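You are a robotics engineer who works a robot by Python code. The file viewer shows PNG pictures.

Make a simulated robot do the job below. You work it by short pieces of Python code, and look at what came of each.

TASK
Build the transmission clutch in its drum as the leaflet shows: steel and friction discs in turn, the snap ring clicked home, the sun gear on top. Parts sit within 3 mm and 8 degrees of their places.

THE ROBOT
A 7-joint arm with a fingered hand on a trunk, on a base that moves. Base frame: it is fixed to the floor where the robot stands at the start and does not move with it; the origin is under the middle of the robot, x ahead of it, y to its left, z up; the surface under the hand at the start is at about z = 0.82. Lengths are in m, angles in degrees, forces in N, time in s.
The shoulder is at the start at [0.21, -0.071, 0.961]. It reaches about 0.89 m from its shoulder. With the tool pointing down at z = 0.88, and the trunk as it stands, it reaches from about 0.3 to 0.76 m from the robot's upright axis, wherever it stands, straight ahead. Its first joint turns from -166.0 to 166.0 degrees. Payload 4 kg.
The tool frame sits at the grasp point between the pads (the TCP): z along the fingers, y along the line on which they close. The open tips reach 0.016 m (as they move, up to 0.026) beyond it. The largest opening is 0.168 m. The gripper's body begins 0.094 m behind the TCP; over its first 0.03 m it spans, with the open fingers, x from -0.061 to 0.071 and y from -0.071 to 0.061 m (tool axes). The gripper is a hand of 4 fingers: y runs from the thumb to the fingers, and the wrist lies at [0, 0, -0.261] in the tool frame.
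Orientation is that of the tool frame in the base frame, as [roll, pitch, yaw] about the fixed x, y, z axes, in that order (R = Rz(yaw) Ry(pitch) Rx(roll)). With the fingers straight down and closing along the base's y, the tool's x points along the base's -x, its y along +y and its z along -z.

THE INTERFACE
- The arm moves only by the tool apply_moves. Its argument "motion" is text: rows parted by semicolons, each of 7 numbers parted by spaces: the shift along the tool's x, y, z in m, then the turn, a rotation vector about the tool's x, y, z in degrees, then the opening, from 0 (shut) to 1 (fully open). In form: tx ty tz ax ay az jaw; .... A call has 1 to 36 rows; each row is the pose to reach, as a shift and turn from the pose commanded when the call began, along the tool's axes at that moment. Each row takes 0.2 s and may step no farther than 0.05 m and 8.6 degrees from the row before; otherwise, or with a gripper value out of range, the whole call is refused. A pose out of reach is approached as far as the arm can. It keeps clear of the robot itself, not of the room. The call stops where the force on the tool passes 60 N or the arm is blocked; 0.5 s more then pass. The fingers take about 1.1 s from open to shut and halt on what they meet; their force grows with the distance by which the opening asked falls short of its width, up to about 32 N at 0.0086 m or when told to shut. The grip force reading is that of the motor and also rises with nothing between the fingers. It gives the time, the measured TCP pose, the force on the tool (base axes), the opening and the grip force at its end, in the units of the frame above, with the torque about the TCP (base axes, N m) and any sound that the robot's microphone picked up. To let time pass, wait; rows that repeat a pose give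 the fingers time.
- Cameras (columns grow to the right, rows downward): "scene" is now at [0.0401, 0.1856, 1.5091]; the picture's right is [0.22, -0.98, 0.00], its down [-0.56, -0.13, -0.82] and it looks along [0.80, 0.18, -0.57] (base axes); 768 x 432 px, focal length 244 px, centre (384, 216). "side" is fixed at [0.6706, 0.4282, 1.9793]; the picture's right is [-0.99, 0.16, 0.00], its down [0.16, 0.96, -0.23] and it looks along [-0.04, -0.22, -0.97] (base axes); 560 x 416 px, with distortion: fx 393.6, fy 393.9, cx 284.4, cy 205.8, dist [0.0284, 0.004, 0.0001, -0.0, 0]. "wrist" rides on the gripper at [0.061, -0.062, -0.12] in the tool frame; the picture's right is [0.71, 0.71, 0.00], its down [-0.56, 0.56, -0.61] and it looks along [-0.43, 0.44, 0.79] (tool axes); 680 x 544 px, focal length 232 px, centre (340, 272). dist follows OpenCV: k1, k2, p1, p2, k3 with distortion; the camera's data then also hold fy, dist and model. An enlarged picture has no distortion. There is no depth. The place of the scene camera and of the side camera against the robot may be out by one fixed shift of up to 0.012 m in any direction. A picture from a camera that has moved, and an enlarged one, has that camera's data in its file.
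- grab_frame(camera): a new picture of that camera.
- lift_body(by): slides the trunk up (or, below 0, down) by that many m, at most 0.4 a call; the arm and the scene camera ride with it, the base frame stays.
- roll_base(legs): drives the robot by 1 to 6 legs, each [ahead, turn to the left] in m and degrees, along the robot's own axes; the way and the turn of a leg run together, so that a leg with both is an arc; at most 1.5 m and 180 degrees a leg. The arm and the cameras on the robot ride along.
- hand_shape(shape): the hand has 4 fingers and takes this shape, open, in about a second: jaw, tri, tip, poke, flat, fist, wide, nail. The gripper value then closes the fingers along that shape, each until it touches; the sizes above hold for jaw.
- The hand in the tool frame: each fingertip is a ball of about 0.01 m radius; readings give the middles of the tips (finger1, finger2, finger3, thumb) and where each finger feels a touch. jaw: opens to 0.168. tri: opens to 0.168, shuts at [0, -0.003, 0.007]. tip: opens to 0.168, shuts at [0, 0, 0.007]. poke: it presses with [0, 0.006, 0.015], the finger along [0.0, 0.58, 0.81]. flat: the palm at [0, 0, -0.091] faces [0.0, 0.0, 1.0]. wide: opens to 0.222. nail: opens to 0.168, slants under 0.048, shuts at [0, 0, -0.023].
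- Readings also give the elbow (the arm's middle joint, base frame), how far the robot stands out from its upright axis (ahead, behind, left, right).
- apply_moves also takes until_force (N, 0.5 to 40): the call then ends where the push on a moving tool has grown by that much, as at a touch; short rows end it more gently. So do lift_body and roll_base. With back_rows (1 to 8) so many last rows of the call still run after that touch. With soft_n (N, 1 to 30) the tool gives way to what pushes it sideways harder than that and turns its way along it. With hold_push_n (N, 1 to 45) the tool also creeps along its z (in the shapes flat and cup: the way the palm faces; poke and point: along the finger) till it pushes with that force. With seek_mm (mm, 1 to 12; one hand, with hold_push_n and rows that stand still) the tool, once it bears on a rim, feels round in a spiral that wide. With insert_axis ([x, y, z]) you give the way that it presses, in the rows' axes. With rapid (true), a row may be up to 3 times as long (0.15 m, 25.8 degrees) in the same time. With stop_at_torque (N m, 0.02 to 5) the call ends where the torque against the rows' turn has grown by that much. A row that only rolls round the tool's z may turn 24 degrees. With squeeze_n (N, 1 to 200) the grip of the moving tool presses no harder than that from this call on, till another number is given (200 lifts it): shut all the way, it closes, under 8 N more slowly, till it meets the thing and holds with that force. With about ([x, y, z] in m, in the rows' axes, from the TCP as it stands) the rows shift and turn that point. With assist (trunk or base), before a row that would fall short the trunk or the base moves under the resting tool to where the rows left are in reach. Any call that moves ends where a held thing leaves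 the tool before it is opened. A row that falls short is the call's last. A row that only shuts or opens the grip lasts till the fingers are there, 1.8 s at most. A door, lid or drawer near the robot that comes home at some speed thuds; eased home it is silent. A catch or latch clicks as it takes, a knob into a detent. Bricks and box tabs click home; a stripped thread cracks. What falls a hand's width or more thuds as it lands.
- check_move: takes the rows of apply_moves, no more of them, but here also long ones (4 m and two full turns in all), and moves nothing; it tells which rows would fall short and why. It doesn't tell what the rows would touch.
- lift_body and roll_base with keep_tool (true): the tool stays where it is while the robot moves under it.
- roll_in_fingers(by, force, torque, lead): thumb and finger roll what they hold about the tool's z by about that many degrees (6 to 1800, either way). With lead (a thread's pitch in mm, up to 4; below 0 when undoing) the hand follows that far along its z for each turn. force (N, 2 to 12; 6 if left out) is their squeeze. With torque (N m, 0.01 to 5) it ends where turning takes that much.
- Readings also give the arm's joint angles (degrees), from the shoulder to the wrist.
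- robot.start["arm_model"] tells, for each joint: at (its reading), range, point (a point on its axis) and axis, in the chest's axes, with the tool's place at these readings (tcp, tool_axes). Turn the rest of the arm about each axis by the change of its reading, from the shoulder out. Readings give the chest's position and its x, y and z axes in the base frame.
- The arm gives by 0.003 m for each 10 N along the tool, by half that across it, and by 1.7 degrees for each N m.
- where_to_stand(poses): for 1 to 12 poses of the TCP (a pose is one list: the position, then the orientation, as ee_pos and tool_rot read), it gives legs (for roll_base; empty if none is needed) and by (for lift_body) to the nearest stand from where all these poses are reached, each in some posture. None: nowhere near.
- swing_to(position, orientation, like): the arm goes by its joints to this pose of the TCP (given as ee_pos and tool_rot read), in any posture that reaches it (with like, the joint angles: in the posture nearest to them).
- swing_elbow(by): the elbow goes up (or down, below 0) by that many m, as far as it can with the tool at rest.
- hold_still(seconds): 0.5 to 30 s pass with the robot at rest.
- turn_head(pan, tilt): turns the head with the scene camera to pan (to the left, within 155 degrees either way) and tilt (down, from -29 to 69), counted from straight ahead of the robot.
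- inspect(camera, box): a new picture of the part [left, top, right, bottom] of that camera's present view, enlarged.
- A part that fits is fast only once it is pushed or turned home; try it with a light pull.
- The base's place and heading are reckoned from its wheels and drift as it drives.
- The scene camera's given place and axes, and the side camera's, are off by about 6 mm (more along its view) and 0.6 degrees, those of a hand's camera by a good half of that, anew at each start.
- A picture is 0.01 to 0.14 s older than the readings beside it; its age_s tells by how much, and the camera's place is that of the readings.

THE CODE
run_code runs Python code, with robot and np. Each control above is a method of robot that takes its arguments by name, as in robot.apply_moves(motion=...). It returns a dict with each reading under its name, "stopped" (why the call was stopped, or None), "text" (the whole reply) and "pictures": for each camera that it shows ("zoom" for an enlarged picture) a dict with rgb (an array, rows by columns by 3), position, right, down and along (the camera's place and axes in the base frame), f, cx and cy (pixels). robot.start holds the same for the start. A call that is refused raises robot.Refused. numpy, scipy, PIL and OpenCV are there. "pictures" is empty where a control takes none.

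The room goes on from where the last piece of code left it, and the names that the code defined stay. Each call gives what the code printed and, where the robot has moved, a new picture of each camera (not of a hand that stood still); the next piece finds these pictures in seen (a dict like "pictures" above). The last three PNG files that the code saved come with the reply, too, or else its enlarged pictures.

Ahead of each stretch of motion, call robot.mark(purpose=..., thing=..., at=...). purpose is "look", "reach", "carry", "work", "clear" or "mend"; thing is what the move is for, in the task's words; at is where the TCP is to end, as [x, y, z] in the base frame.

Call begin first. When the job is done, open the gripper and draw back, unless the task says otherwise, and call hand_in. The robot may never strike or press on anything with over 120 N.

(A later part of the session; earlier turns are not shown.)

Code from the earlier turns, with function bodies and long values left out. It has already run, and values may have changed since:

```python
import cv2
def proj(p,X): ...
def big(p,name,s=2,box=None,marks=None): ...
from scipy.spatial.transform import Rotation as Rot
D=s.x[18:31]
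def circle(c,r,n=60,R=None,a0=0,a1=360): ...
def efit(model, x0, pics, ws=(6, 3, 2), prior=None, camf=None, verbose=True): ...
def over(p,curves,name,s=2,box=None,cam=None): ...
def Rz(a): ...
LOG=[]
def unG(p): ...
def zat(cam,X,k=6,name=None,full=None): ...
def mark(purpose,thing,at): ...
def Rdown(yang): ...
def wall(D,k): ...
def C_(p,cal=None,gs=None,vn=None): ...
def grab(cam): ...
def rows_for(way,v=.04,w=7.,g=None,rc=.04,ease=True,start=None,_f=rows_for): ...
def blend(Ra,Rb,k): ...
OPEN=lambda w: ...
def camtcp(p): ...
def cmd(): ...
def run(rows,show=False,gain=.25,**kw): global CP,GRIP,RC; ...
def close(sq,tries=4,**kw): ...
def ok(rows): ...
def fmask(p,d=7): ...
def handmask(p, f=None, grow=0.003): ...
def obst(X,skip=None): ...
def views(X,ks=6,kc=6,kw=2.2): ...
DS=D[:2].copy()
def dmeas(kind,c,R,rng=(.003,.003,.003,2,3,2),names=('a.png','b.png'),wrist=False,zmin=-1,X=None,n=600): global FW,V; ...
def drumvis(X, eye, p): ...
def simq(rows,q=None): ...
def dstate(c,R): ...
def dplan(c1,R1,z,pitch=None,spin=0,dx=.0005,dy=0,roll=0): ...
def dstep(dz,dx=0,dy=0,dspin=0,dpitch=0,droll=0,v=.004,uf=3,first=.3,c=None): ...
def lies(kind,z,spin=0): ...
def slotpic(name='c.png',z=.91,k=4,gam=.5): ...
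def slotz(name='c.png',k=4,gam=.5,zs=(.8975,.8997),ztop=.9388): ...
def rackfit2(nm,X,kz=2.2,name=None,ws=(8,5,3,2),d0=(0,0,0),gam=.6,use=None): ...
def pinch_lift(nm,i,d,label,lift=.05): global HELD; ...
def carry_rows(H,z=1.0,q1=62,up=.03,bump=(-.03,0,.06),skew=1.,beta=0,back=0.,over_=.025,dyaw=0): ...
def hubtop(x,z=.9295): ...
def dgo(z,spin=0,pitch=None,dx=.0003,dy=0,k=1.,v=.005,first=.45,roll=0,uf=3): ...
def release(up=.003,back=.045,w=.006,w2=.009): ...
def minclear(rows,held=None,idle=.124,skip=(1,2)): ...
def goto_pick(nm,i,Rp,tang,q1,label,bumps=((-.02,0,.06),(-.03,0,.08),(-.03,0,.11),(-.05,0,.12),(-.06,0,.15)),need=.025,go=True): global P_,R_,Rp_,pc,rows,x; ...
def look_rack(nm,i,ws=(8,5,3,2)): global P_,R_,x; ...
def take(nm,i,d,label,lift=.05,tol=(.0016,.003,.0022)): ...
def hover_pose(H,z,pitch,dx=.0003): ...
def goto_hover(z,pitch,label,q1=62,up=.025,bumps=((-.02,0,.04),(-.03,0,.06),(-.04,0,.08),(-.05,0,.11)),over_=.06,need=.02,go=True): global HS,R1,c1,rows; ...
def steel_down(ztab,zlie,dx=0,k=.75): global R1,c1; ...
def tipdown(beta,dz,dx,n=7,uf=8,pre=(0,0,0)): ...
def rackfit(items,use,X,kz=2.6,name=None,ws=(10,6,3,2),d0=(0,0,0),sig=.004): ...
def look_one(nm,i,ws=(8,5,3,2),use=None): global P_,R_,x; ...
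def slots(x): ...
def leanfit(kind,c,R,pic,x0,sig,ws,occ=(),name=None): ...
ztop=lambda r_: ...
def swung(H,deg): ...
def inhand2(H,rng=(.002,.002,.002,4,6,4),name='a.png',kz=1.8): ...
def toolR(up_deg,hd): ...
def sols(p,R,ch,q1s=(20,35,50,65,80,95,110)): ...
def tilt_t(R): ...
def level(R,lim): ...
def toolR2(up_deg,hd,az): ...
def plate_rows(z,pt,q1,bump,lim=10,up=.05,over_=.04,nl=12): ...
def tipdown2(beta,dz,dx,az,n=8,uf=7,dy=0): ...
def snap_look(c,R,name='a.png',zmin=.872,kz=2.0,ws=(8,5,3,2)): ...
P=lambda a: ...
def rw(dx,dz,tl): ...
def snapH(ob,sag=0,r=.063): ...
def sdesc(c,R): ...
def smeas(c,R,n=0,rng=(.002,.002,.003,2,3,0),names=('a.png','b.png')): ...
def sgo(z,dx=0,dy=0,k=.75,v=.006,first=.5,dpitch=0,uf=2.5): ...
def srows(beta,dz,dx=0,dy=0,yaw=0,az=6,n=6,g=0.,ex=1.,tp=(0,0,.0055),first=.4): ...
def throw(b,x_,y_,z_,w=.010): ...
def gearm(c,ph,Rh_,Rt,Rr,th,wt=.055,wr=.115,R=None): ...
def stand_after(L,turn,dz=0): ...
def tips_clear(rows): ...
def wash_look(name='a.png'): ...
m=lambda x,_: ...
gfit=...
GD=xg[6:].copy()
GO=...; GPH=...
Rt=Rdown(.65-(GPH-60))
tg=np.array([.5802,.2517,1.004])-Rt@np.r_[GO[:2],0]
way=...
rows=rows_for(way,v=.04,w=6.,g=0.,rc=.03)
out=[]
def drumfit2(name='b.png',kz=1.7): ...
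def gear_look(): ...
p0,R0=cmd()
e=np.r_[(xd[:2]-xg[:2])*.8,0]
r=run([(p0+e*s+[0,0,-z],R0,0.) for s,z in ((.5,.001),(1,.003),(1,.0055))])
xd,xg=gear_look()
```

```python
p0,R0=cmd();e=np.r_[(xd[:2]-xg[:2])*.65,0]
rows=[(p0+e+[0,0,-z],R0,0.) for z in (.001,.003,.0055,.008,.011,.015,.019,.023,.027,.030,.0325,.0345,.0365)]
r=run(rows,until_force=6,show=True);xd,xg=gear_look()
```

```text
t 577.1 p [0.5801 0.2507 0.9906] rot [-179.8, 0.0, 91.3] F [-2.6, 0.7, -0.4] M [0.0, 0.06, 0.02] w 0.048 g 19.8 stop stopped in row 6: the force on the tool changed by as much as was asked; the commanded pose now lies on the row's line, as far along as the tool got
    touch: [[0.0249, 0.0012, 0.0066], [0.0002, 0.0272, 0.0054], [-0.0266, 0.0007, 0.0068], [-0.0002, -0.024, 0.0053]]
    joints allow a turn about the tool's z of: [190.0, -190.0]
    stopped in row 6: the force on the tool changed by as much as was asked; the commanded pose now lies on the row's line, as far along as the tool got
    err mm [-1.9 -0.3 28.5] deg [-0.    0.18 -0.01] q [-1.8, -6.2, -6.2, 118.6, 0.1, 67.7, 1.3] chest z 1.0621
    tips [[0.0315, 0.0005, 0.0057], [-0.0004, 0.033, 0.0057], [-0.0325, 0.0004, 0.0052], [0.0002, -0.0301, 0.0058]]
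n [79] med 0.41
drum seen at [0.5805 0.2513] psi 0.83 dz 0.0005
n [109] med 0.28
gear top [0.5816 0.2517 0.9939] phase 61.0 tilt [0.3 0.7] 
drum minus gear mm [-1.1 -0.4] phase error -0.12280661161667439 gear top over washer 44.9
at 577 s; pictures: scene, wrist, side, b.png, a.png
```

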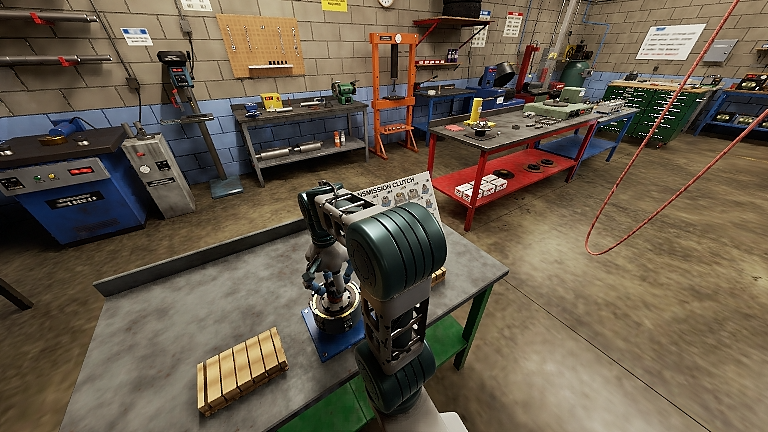

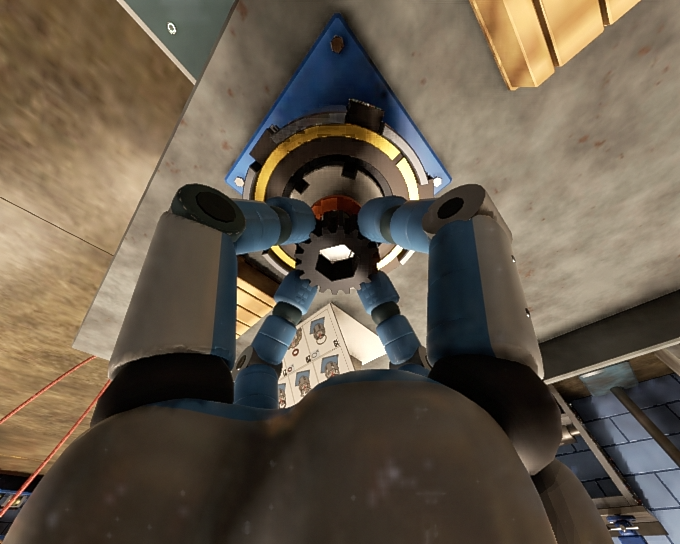

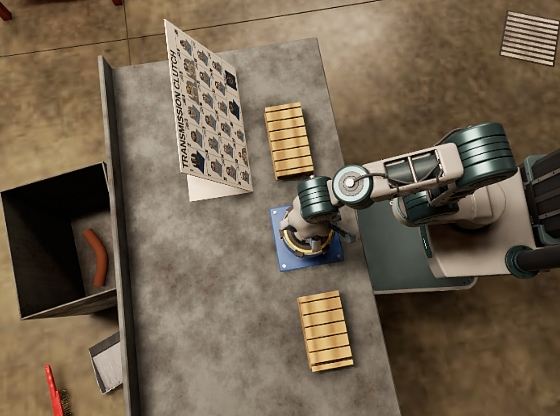

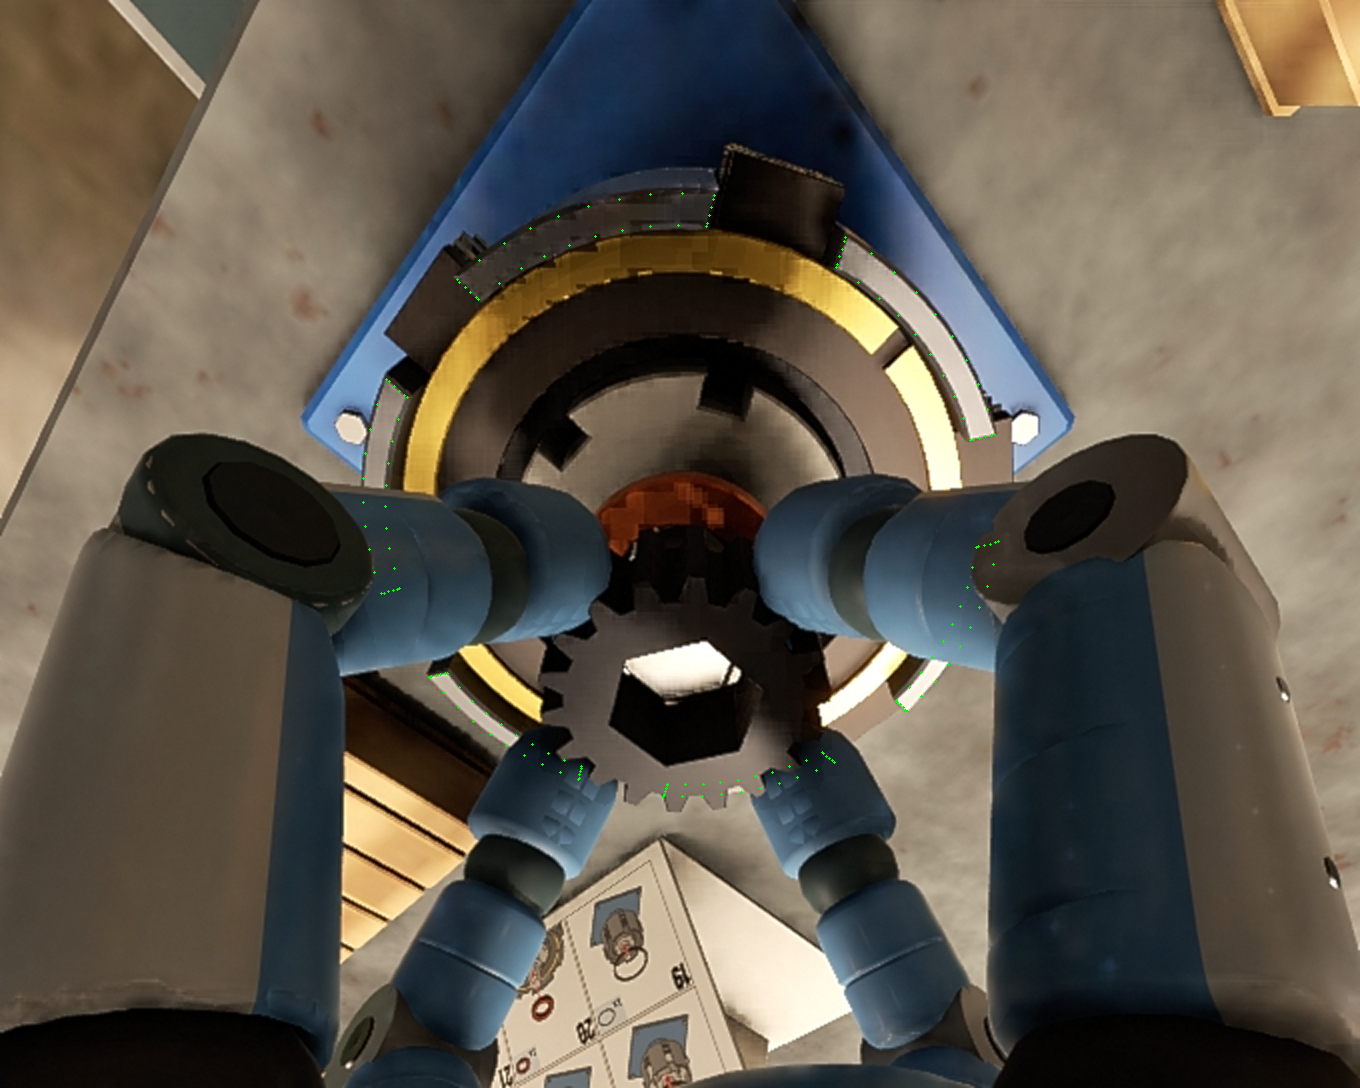

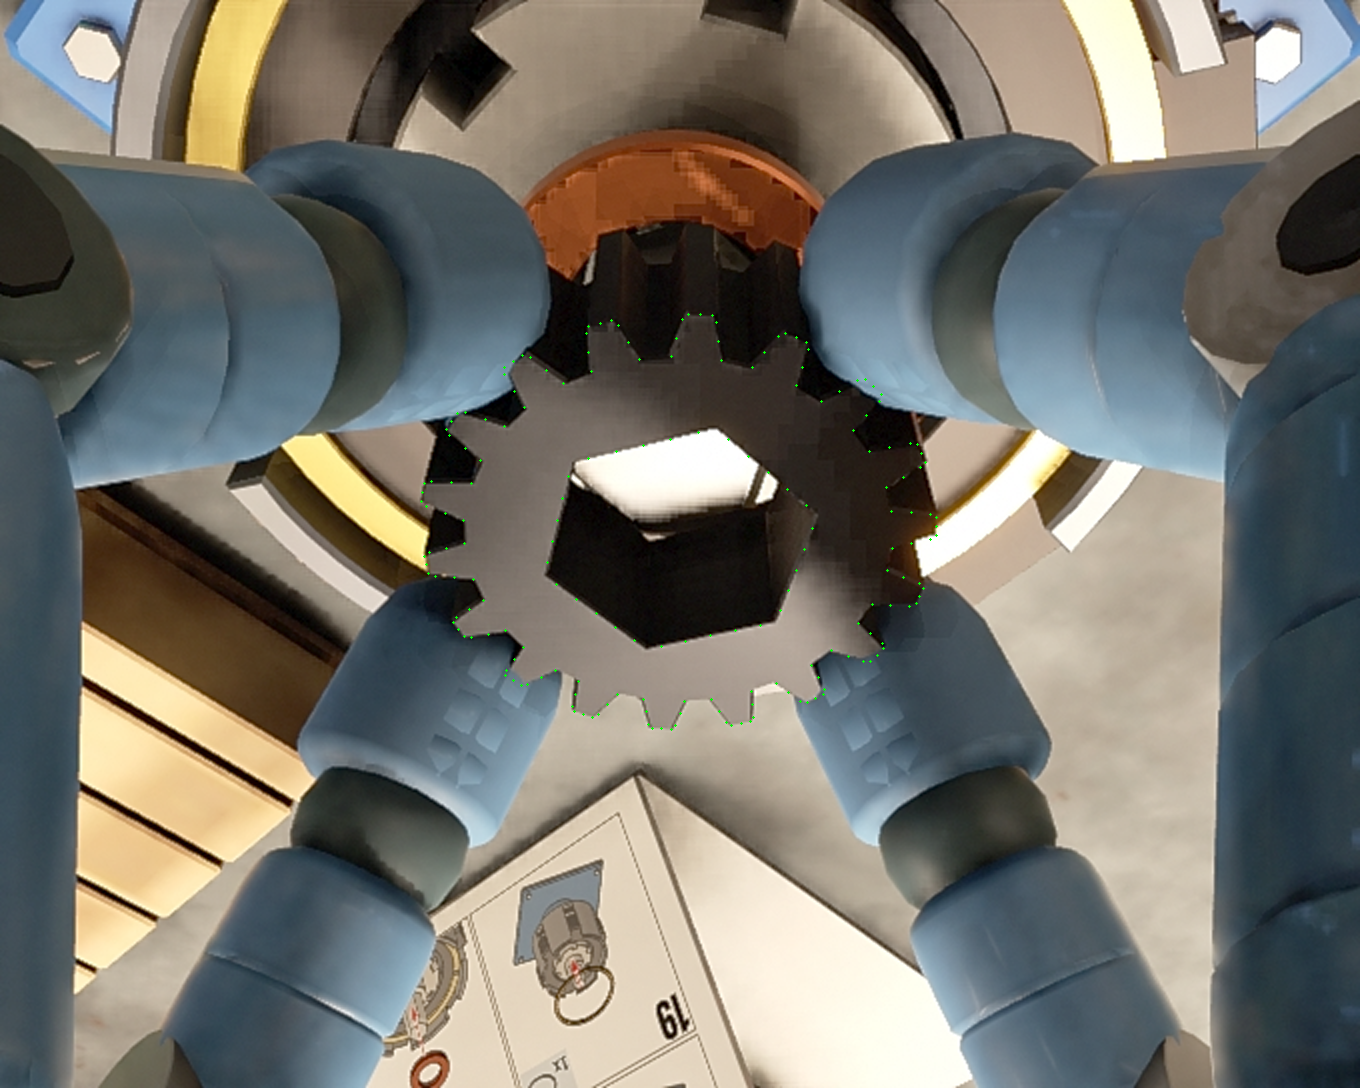

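```python
p0,R0=cmd();e=np.array([-.0013,-.0003,0])
rows=[(p0+e+[0,0,-z],R0,0.) for z in (.0003,.003,.0065,.0105,.0145,.018,.021,.0235,.0255,.0275)]
r=run(rows,until_force=7,show=True);xd,xg=gear_look()
```

```text
t 579.7 p [0.5796 0.2509 0.9675] rot [-180.0, -0.1, 91.3] F [-3.1, 0.1, 2.9] M [0.07, -0.03, -0.05] w 0.0486 g 20.2 stop stopped in row 10: the force on the tool changed by as much as was asked; the commanded pose now lies on the row's line, as far along as the tool got
    touch: [[0.025, 0.0011, 0.006], [0.0003, 0.0271, 0.0062], [-0.0267, 0.0011, 0.0059], [0.0002, -0.0239, 0.0052]]
    joints allow a turn about the tool's z of: [190.0, -190.0]
    stopped in row 10: the force on the tool changed by as much as was asked; the commanded pose now lies on the row's line, as far along as the tool got
    err mm [-1.1  0.2  4.4] deg [ 0.1  -0.02 -0.01] q [-1.7, -6.2, -5.1, 122.2, 0.0, 62.9, 1.3] chest z 1.0621
    tips [[0.0315, 0.0005, 0.0057], [-0.0004, 0.033, 0.0057], [-0.0325, 0.0004, 0.0052], [-0.0002, -0.0307, 0.0061]]
n [70] med 0.27
drum seen at [0.5801 0.252 ] psi 0.7 dz 0.0014
n [93] med 0.26
gear top [0.5797 0.2521 0.9725] phase 60.9 tilt [ 0.3 -0.2] 
drum minus gear mm [ 0.4 -0.1] phase error -0.16562312403769397 gear top over washer 22.6
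at 580 s; pictures: scene, wrist, side, b.png, a.png
```

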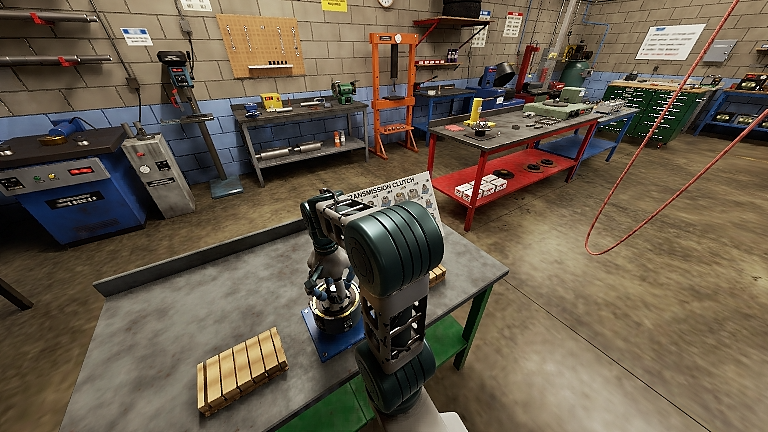

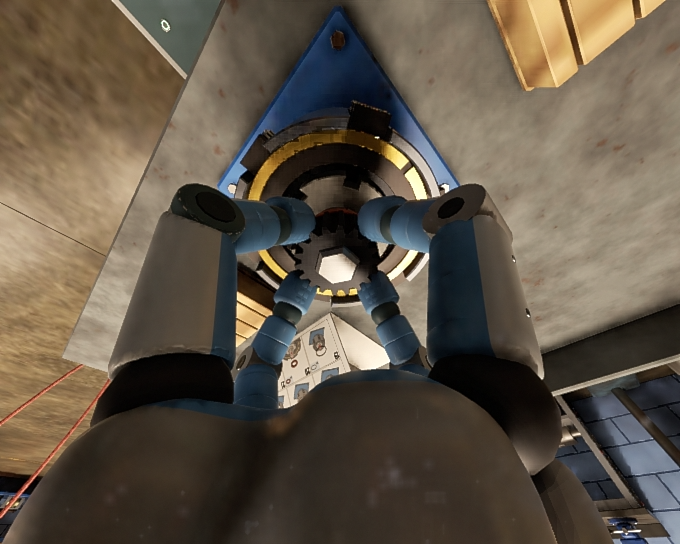

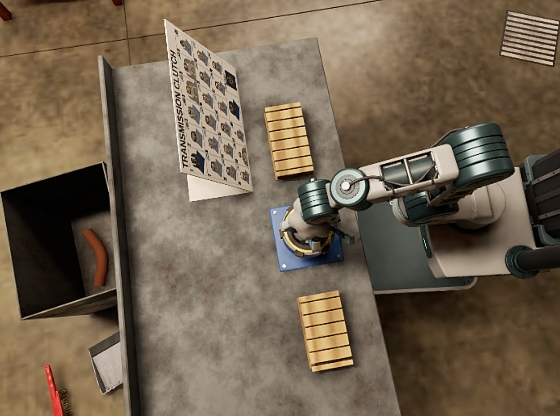

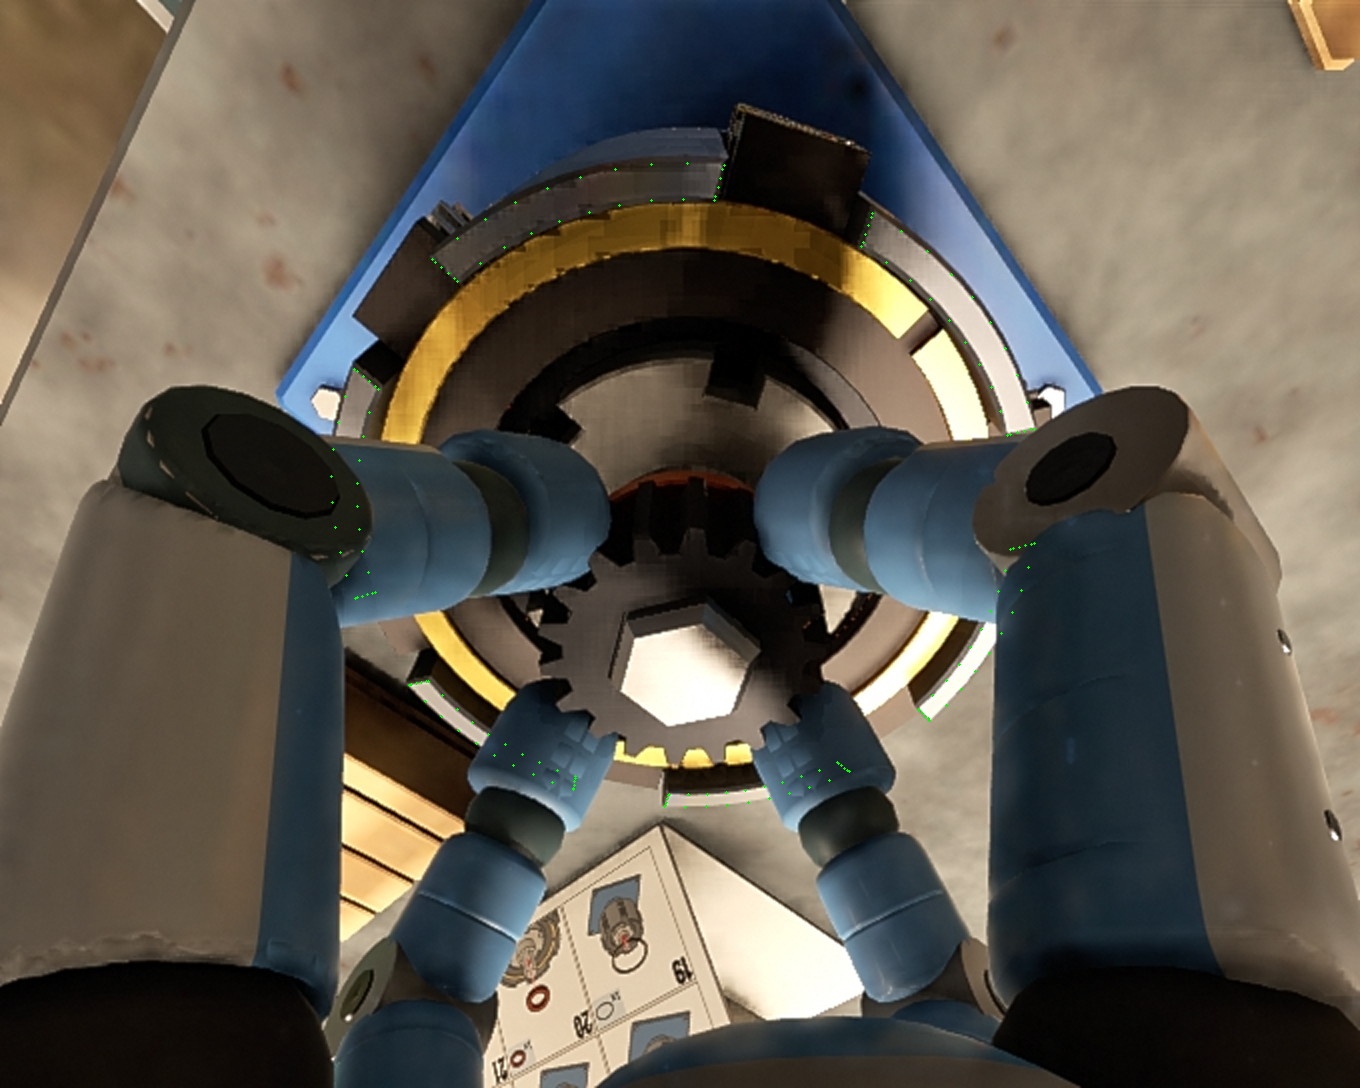

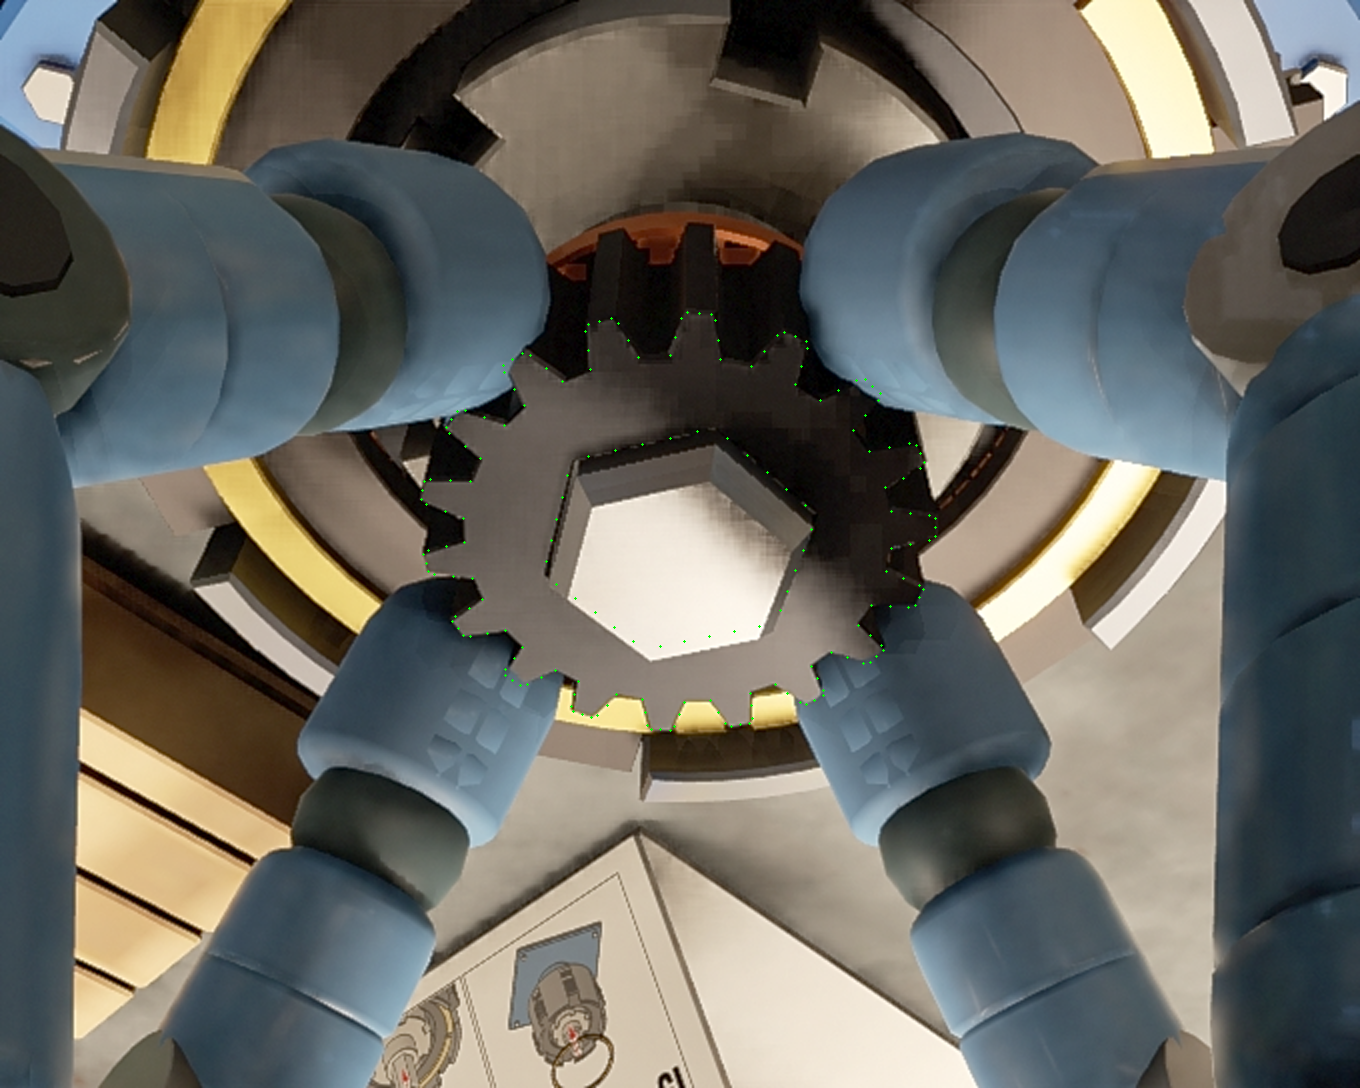

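```python
p0,R0=cmd();p0=p0+[-.0005,0,0];pe=np.array([.50,.07,1.09]);mark('clear','sun gear',pe)
rows=[(p0,R0,OPEN(.064)),(p0+[0,0,.004],R0,OPEN(.072)),(p0+[0,0,.016],R0,OPEN(.085))]
rest=rows_for([(p0+[0,0,.06],R0),(p0+[-.025,-.05,.10],R0),(pe,R0)],v=.04,g=1.,rc=.03,start=rows[-1][:2]);n=len(rest)
rows+=[(p,R,OPEN(.085+(.168-.085)*min(1,(i+1)/(n-2)))) for i,(p,R,g) in enumerate(rest)];simq(rows);tips_clear(rows)
if ok(rows):
    r=run(rows,show=True)
    fd=grab('side');fs=grab('scene');fw=grab('wrist');X=[DS[0],DS[1],.93]
    for nm,ff,k,o_ in (('side',fd,6,'a.png'),('scene',fs,6,'b.png'),('wrist',fw,3.5,'c.png')):
        w=zat(nm,X,k,full=ff);v=dict(w);v['rgb']=(255*(np.asarray(w['rgb'])/255.)**.8).astype(np.uint8);big(v,o_,2)
```

```text
sim end [ 22.  -3. -17. 108.   0.  88. -26.] err 0.0000 min margin 25 max step 6.0
drum10 drum14 shaft25 shaft37 shaft60 shaft81 shaft102 shaft108 shaft119 shaft133 shaft140
t 583.8 p [0.4979 0.0698 1.0914] rot [-180.0, -0.1, 91.3] F [-0.3, 1.1, -0.1] M [0.03, 0.01, 0.01] w 0.1672 g 0.1 stop None
    joints allow a turn about the tool's z of: [290.0, -160.0]
    err mm [-2.1 -0.2  1.4] deg [ 0.1  -0.02 -0.01] q [22.0, -2.3, -17.1, 108.7, -0.1, 88.4, -26.2] chest z 1.0621
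    tips [[0.0941, -0.0002, 0.0059], [0.0002, 0.0942, 0.0063], [-0.0939, -0.0004, 0.0064], [0.0, -0.0936, 0.0055]]
at 584 s; pictures: scene, wrist, side, a.png, b.png, c.png
```

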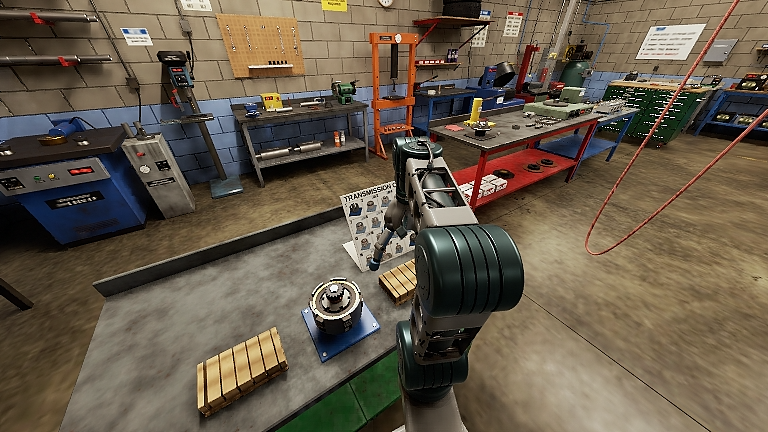

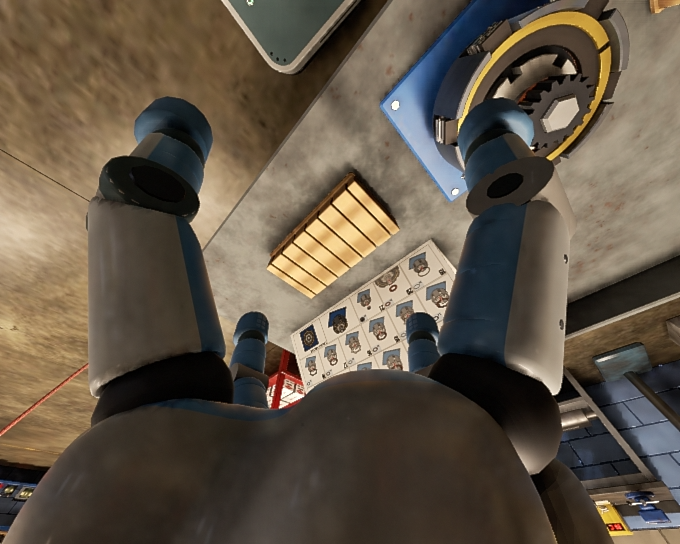

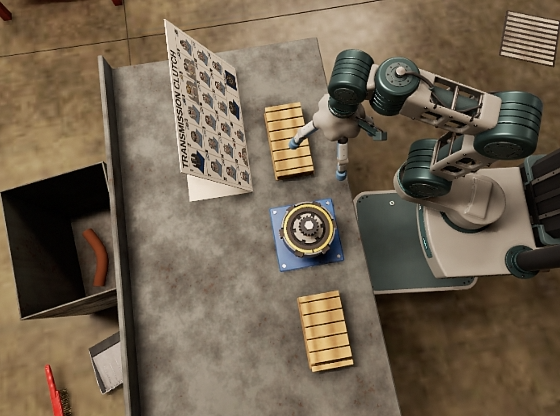

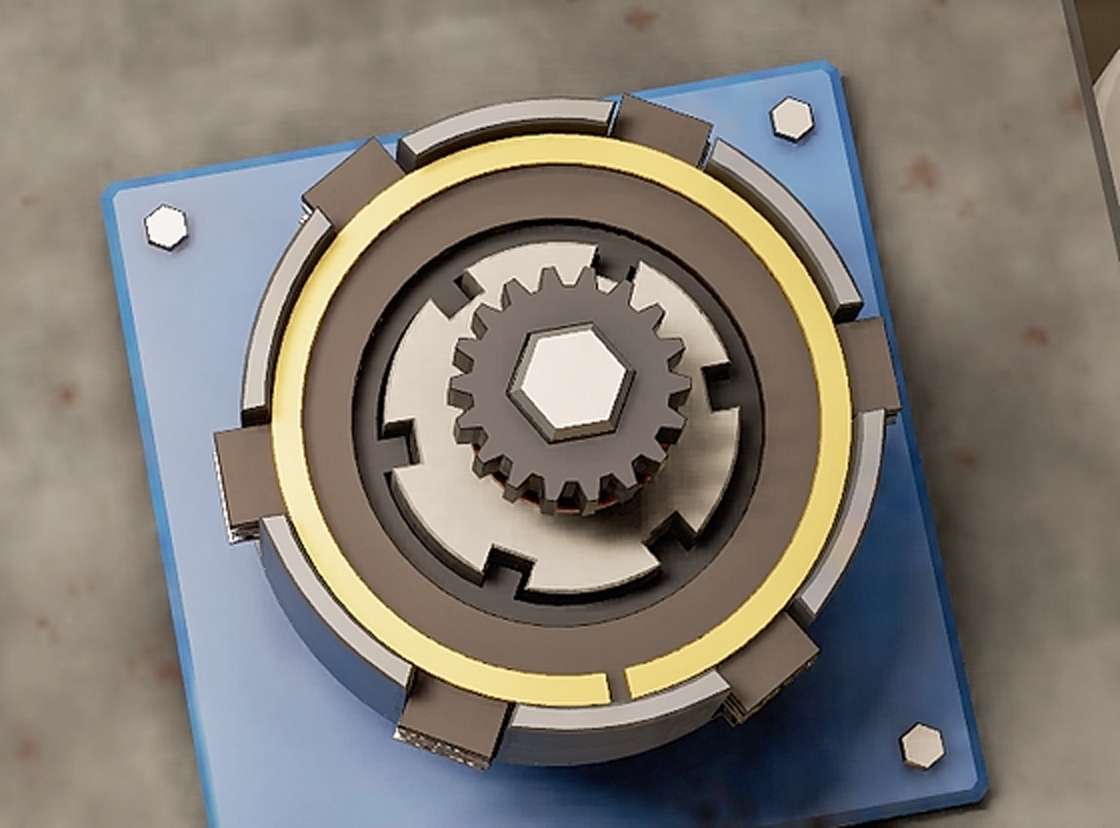

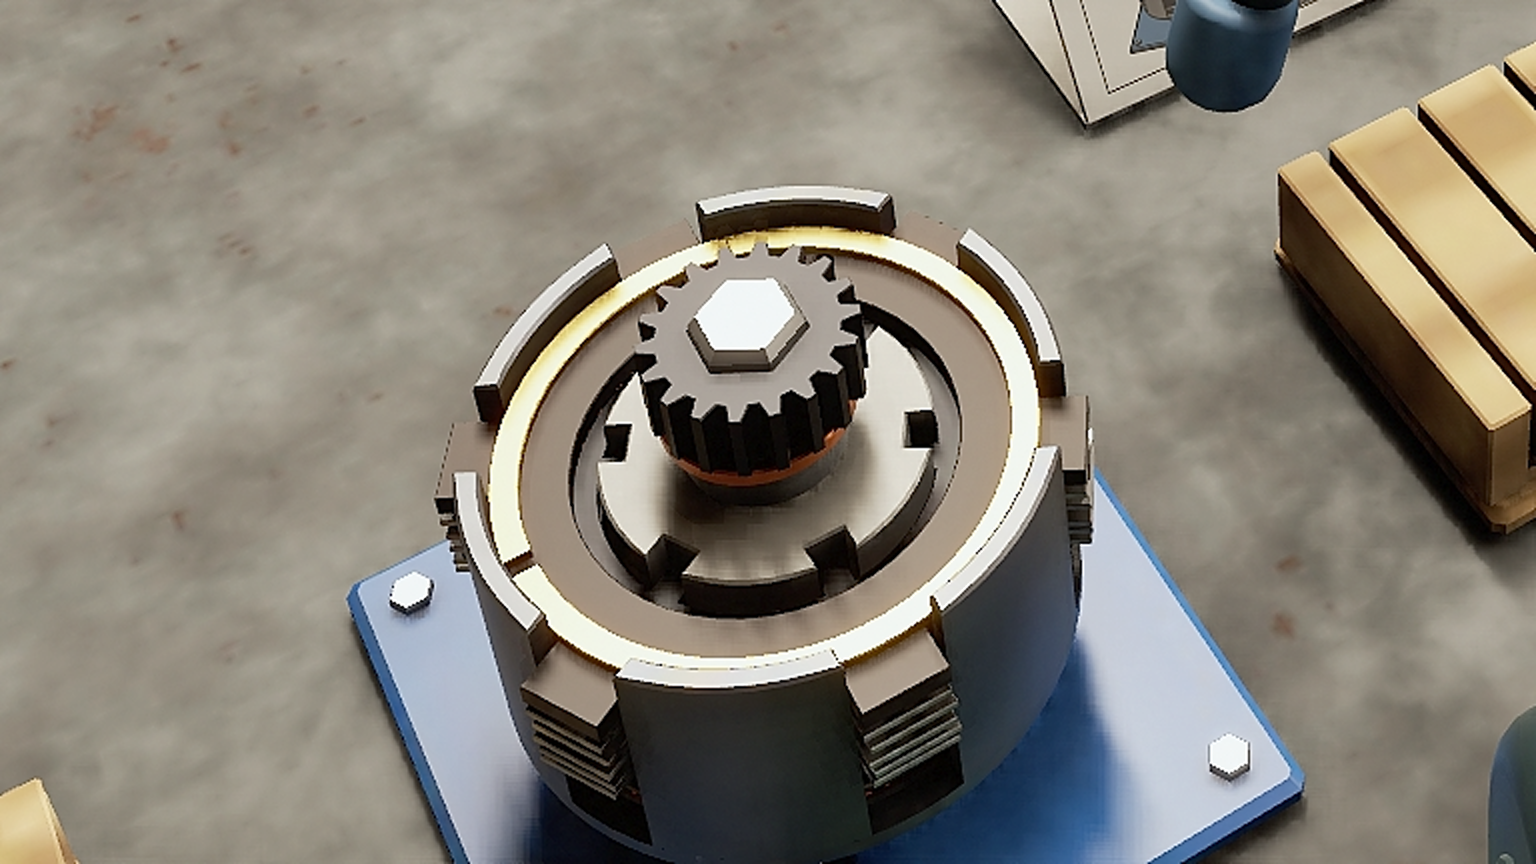

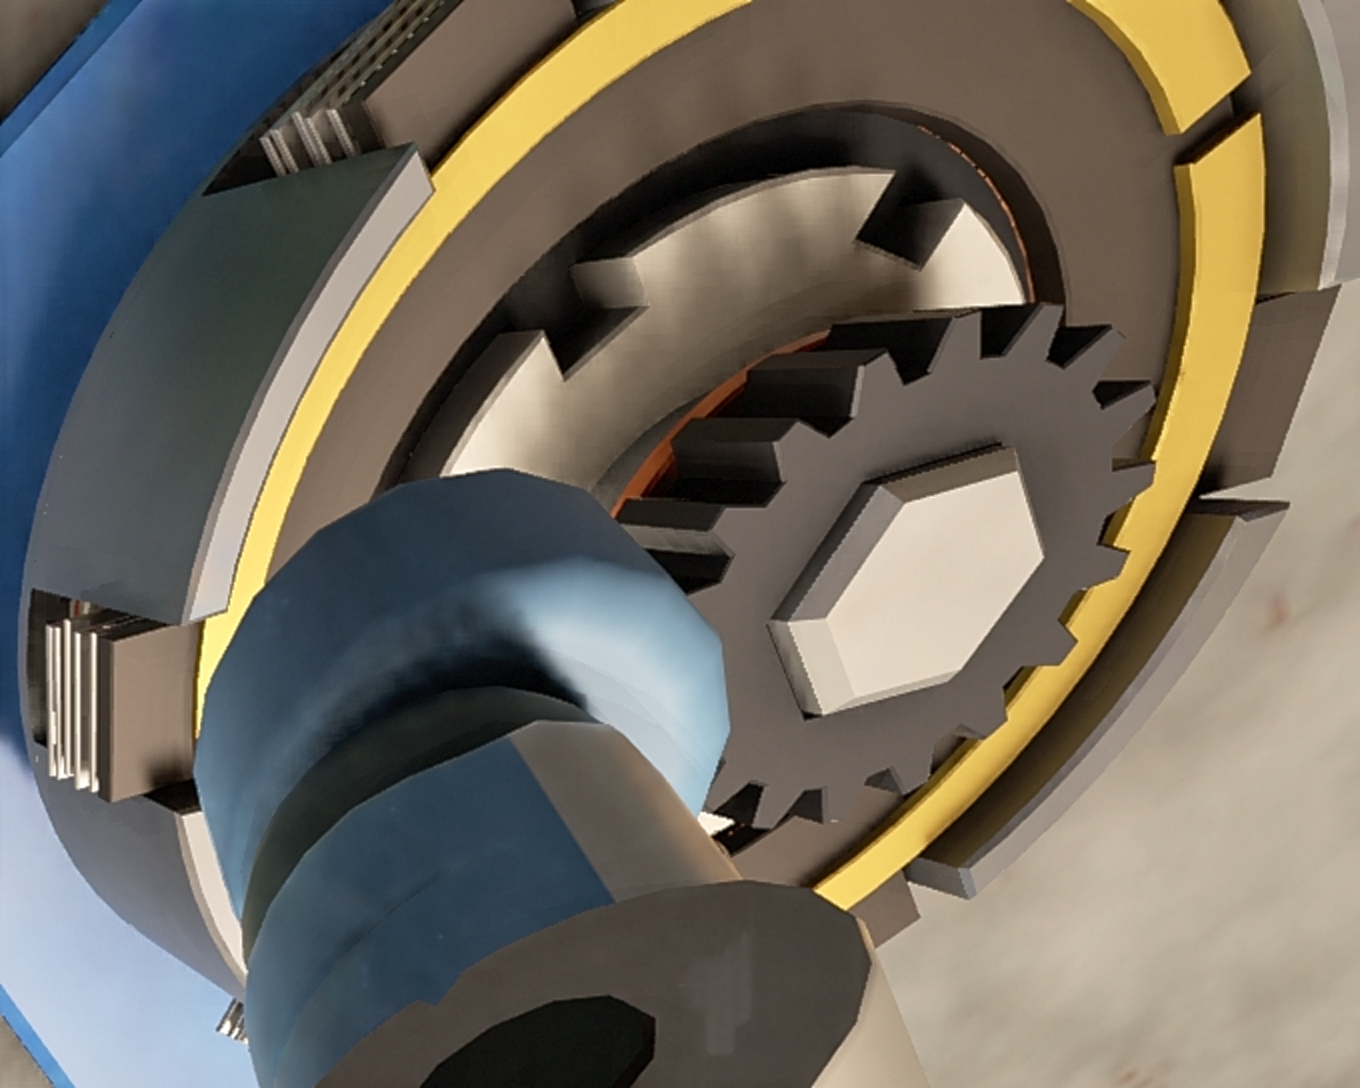

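```python
V,FW=views([DS[0],DS[1],.95])
m=lambda x,_:gearm(x[:3],x[3]*20,*GD,x[3]*20-np.pi/6)[6:]
xg=efit(m,[DS[0],DS[1],.971,np.radians(60.75)/20],V[:2],ws=(5,3,2));print('gear minus drum mm',((xg[:2]-DS)*1000).round(1),'top z',xg[2].round(4),'phase',np.degrees(xg[3]*20).round(1))
c1,R1=smeas(np.r_[DS,.9283],Rz(91),n=0,names=None);c2,R2=dmeas('plate',np.r_[DS,.9234],Rz(.75),X=np.r_[DS,.9234],n=0,names=None)
w=zat('wrist',[.735,-.195,.872],6,full=FW);big(w,'a.png',2)
print(any('heard' in a for a in LOG),[(a['clock'],a['heard']) for a in LOG if 'heard' in a],max(np.linalg.norm(a['wrist_force']) for a in LOG))
```

```text
n [161, 161] med 0.29
gear minus drum mm [ 0.1 -0.4] top z 0.9681 phase 60.6
n [159, 116] med 0.29
snap centre-drum mm [-0.1 -0.1] z 0.9276 pitch(far down) -1.4 roll(left down) 0.5 spin -28.7
   lower ball [0.404  0.0681 1.0875] off slot middle mm 4320.0 in-hand centre [182.4  82.3 165.2]
    gap at 92.0
n [134, 124] med 0.6
plate centre-drum mm [ 0.3 -0.1] z 0.9224 pitch(far down) -2.6 roll(left down) 0.3 spin -0.2
   lower ball [0.404  0.0681 1.0875] off slot middle mm 4320.0 in-hand centre [182.5  82.7 170.4]
True [(535.3, 'snap')] 28.837822386581134
at 584 s; pictures: a.png
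```

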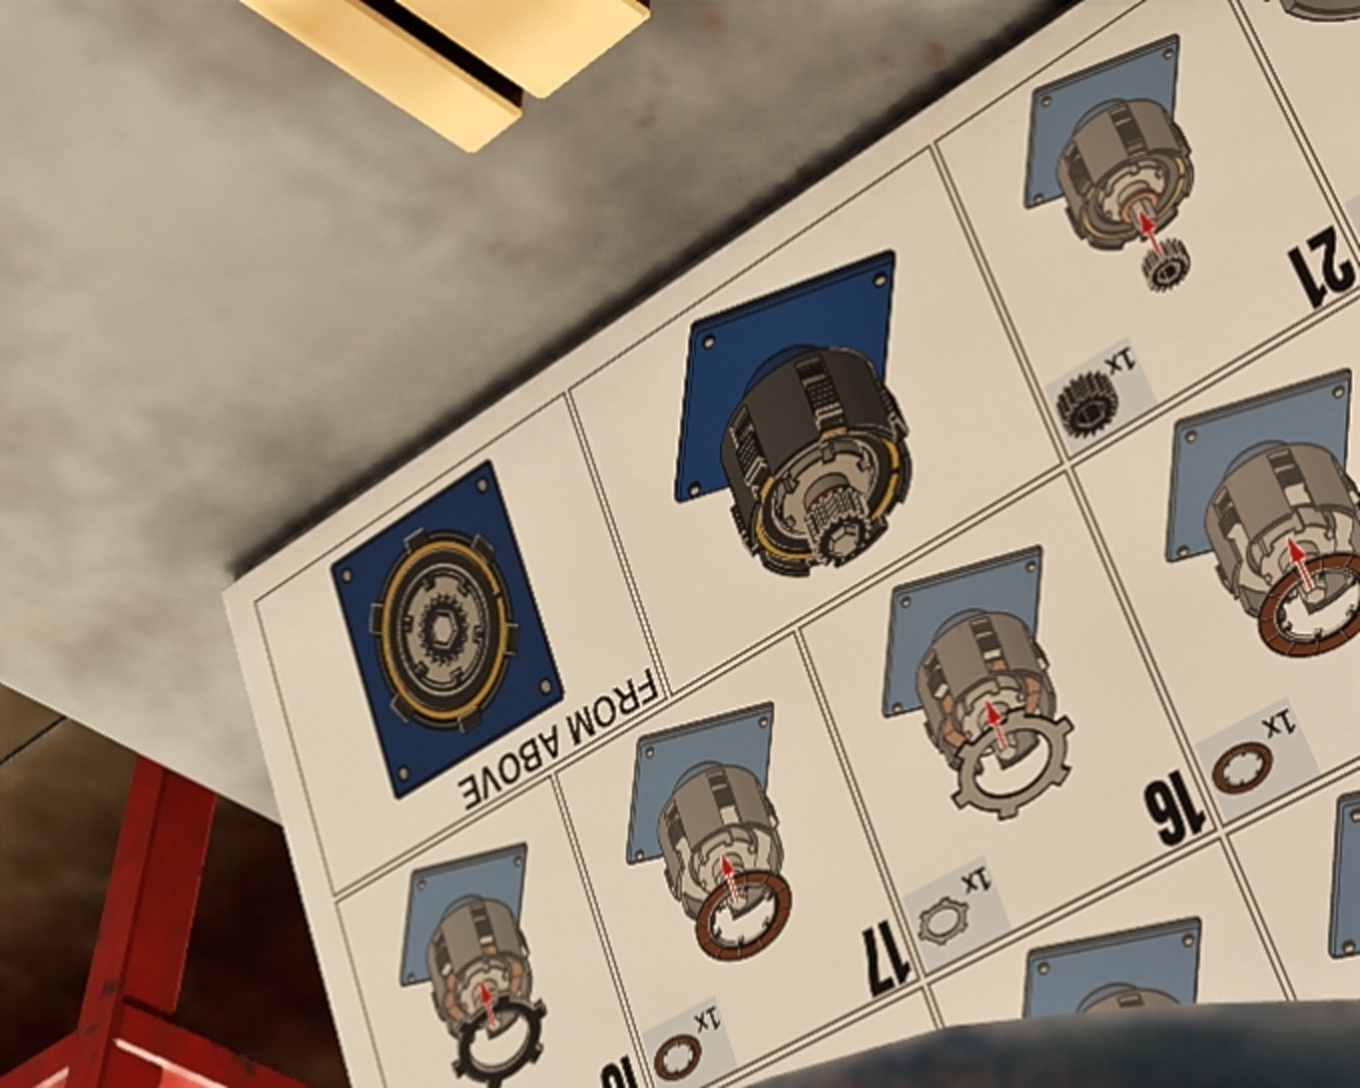

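```python
pics=V[:2];sh={}
Wm=sum([wall(D,k) for k in range(6)],[])
for k,p in enumerate(pics):
    def cf(x,_,p=p): c=dict(C_(p));c['cx']=c['cx']+x[0]*1000;c['cy']=c['cy']+x[1]*1000;return c
    s=efit(lambda x,_:Wm,[0,0],[p],ws=(6,4,2),camf=cf);sh[k]=cf(s,0);print(p['cam'],s*1000)
def vis(X,k):
    eye=sh[k]['position'];v=drumvis(X,eye,None);d=eye-X;d/=np.linalg.norm(d,axis=1)[:,None]
    for s in np.linspace(.002,.1,40):
        Y=X+d*s;v&=~((np.hypot(Y[:,0]-DS[0],Y[:,1]-DS[1])<.028)&(Y[:,2]<.974))
    return v
def topfit(rs,z,name):
    K={k:[[g for g in np.split(i,np.where(np.diff(i)>1)[0]+1) if len(g)>2] for i in [np.where(vis(circle(np.r_[DS,z],r_,120),k))[0] for r_ in rs]] for k in (0,1)}
    def m(x,k):
        R=Rot.from_rotvec(np.r_[x[3:5]*15,0]).as_matrix();return [circle(x[:3],r_,120,R)[g] for r_,G_ in zip(x[5:],K[k]) for g in G_]
    x=efit(m,np.r_[DS,z,0,0,rs],pics,ws=(3,2,2),camf=lambda x,k:sh[k]);print(name,'centre mm',((x[:2]-DS)*1000).round(1),'top z',x[2].round(4),'tilt deg',np.degrees(x[3:5]*15).round(1),x[5:]);return m(x,1)
a=topfit([.0602,.0657],.9298,'ring');b=topfit([.047],.9268,'plate');over(pics[1],a+b,'a.png',2,cam=sh[1])
```

```text
n [165] med 0.45
side [-0.2835 -0.0638]
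n [168] med 0.26
scene [0.6252 3.3136]
n [239, 183] med 0.24
ring centre mm [-0.   0.1] top z 0.93 tilt deg [-0.2 -0.4] [0.0593 0.066 ]
n [120, 93] med 0.23
plate centre mm [0.6 0.5] top z 0.9265 tilt deg [-0.1 -0.2] [0.0474]
at 584 s; pictures: a.png
```

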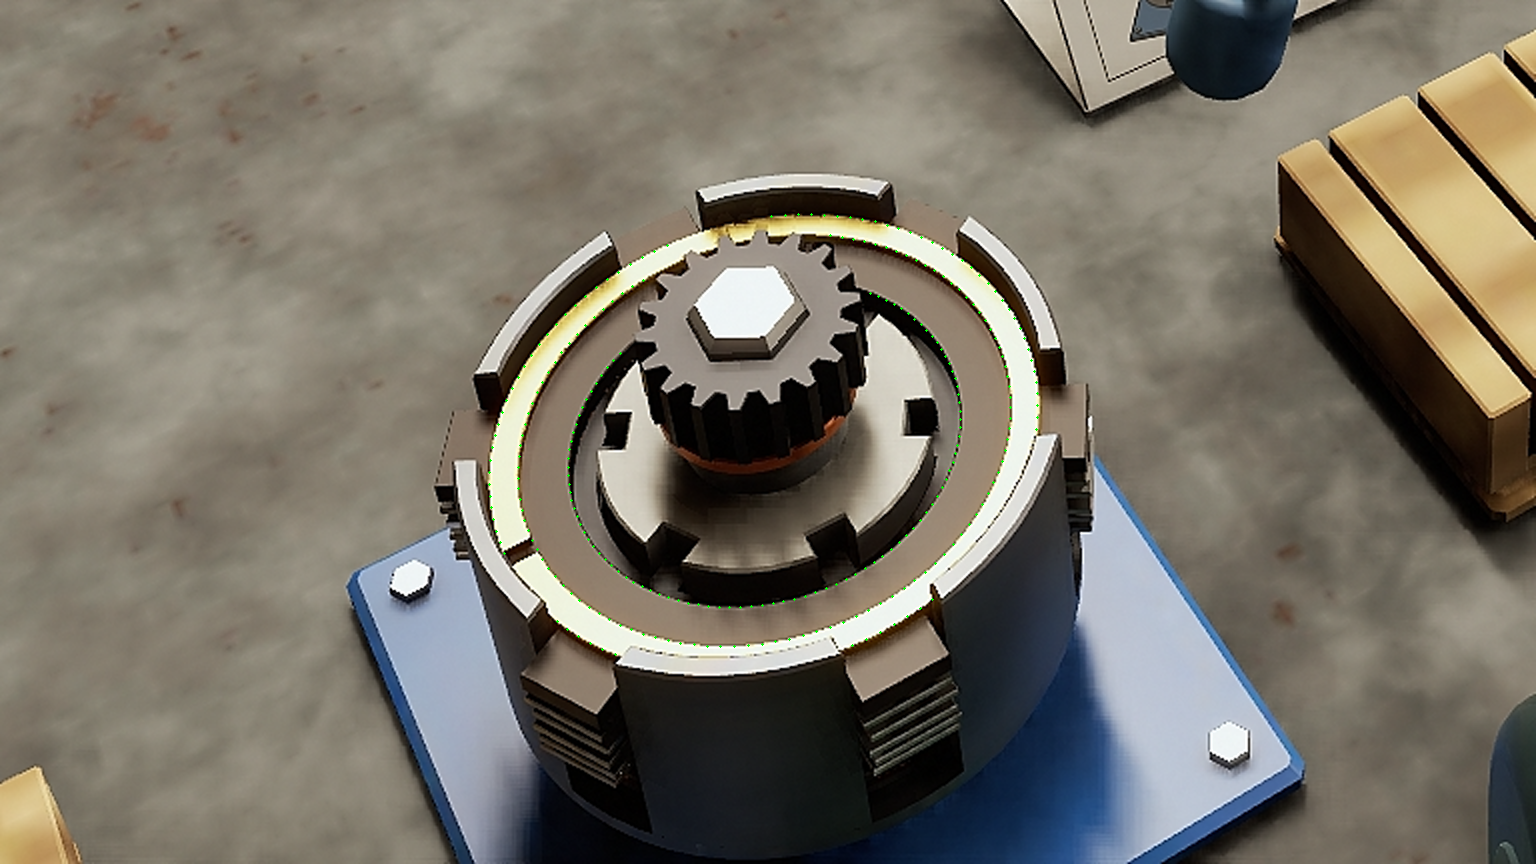

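Request:
hand_in()

```text
Handed in.
```

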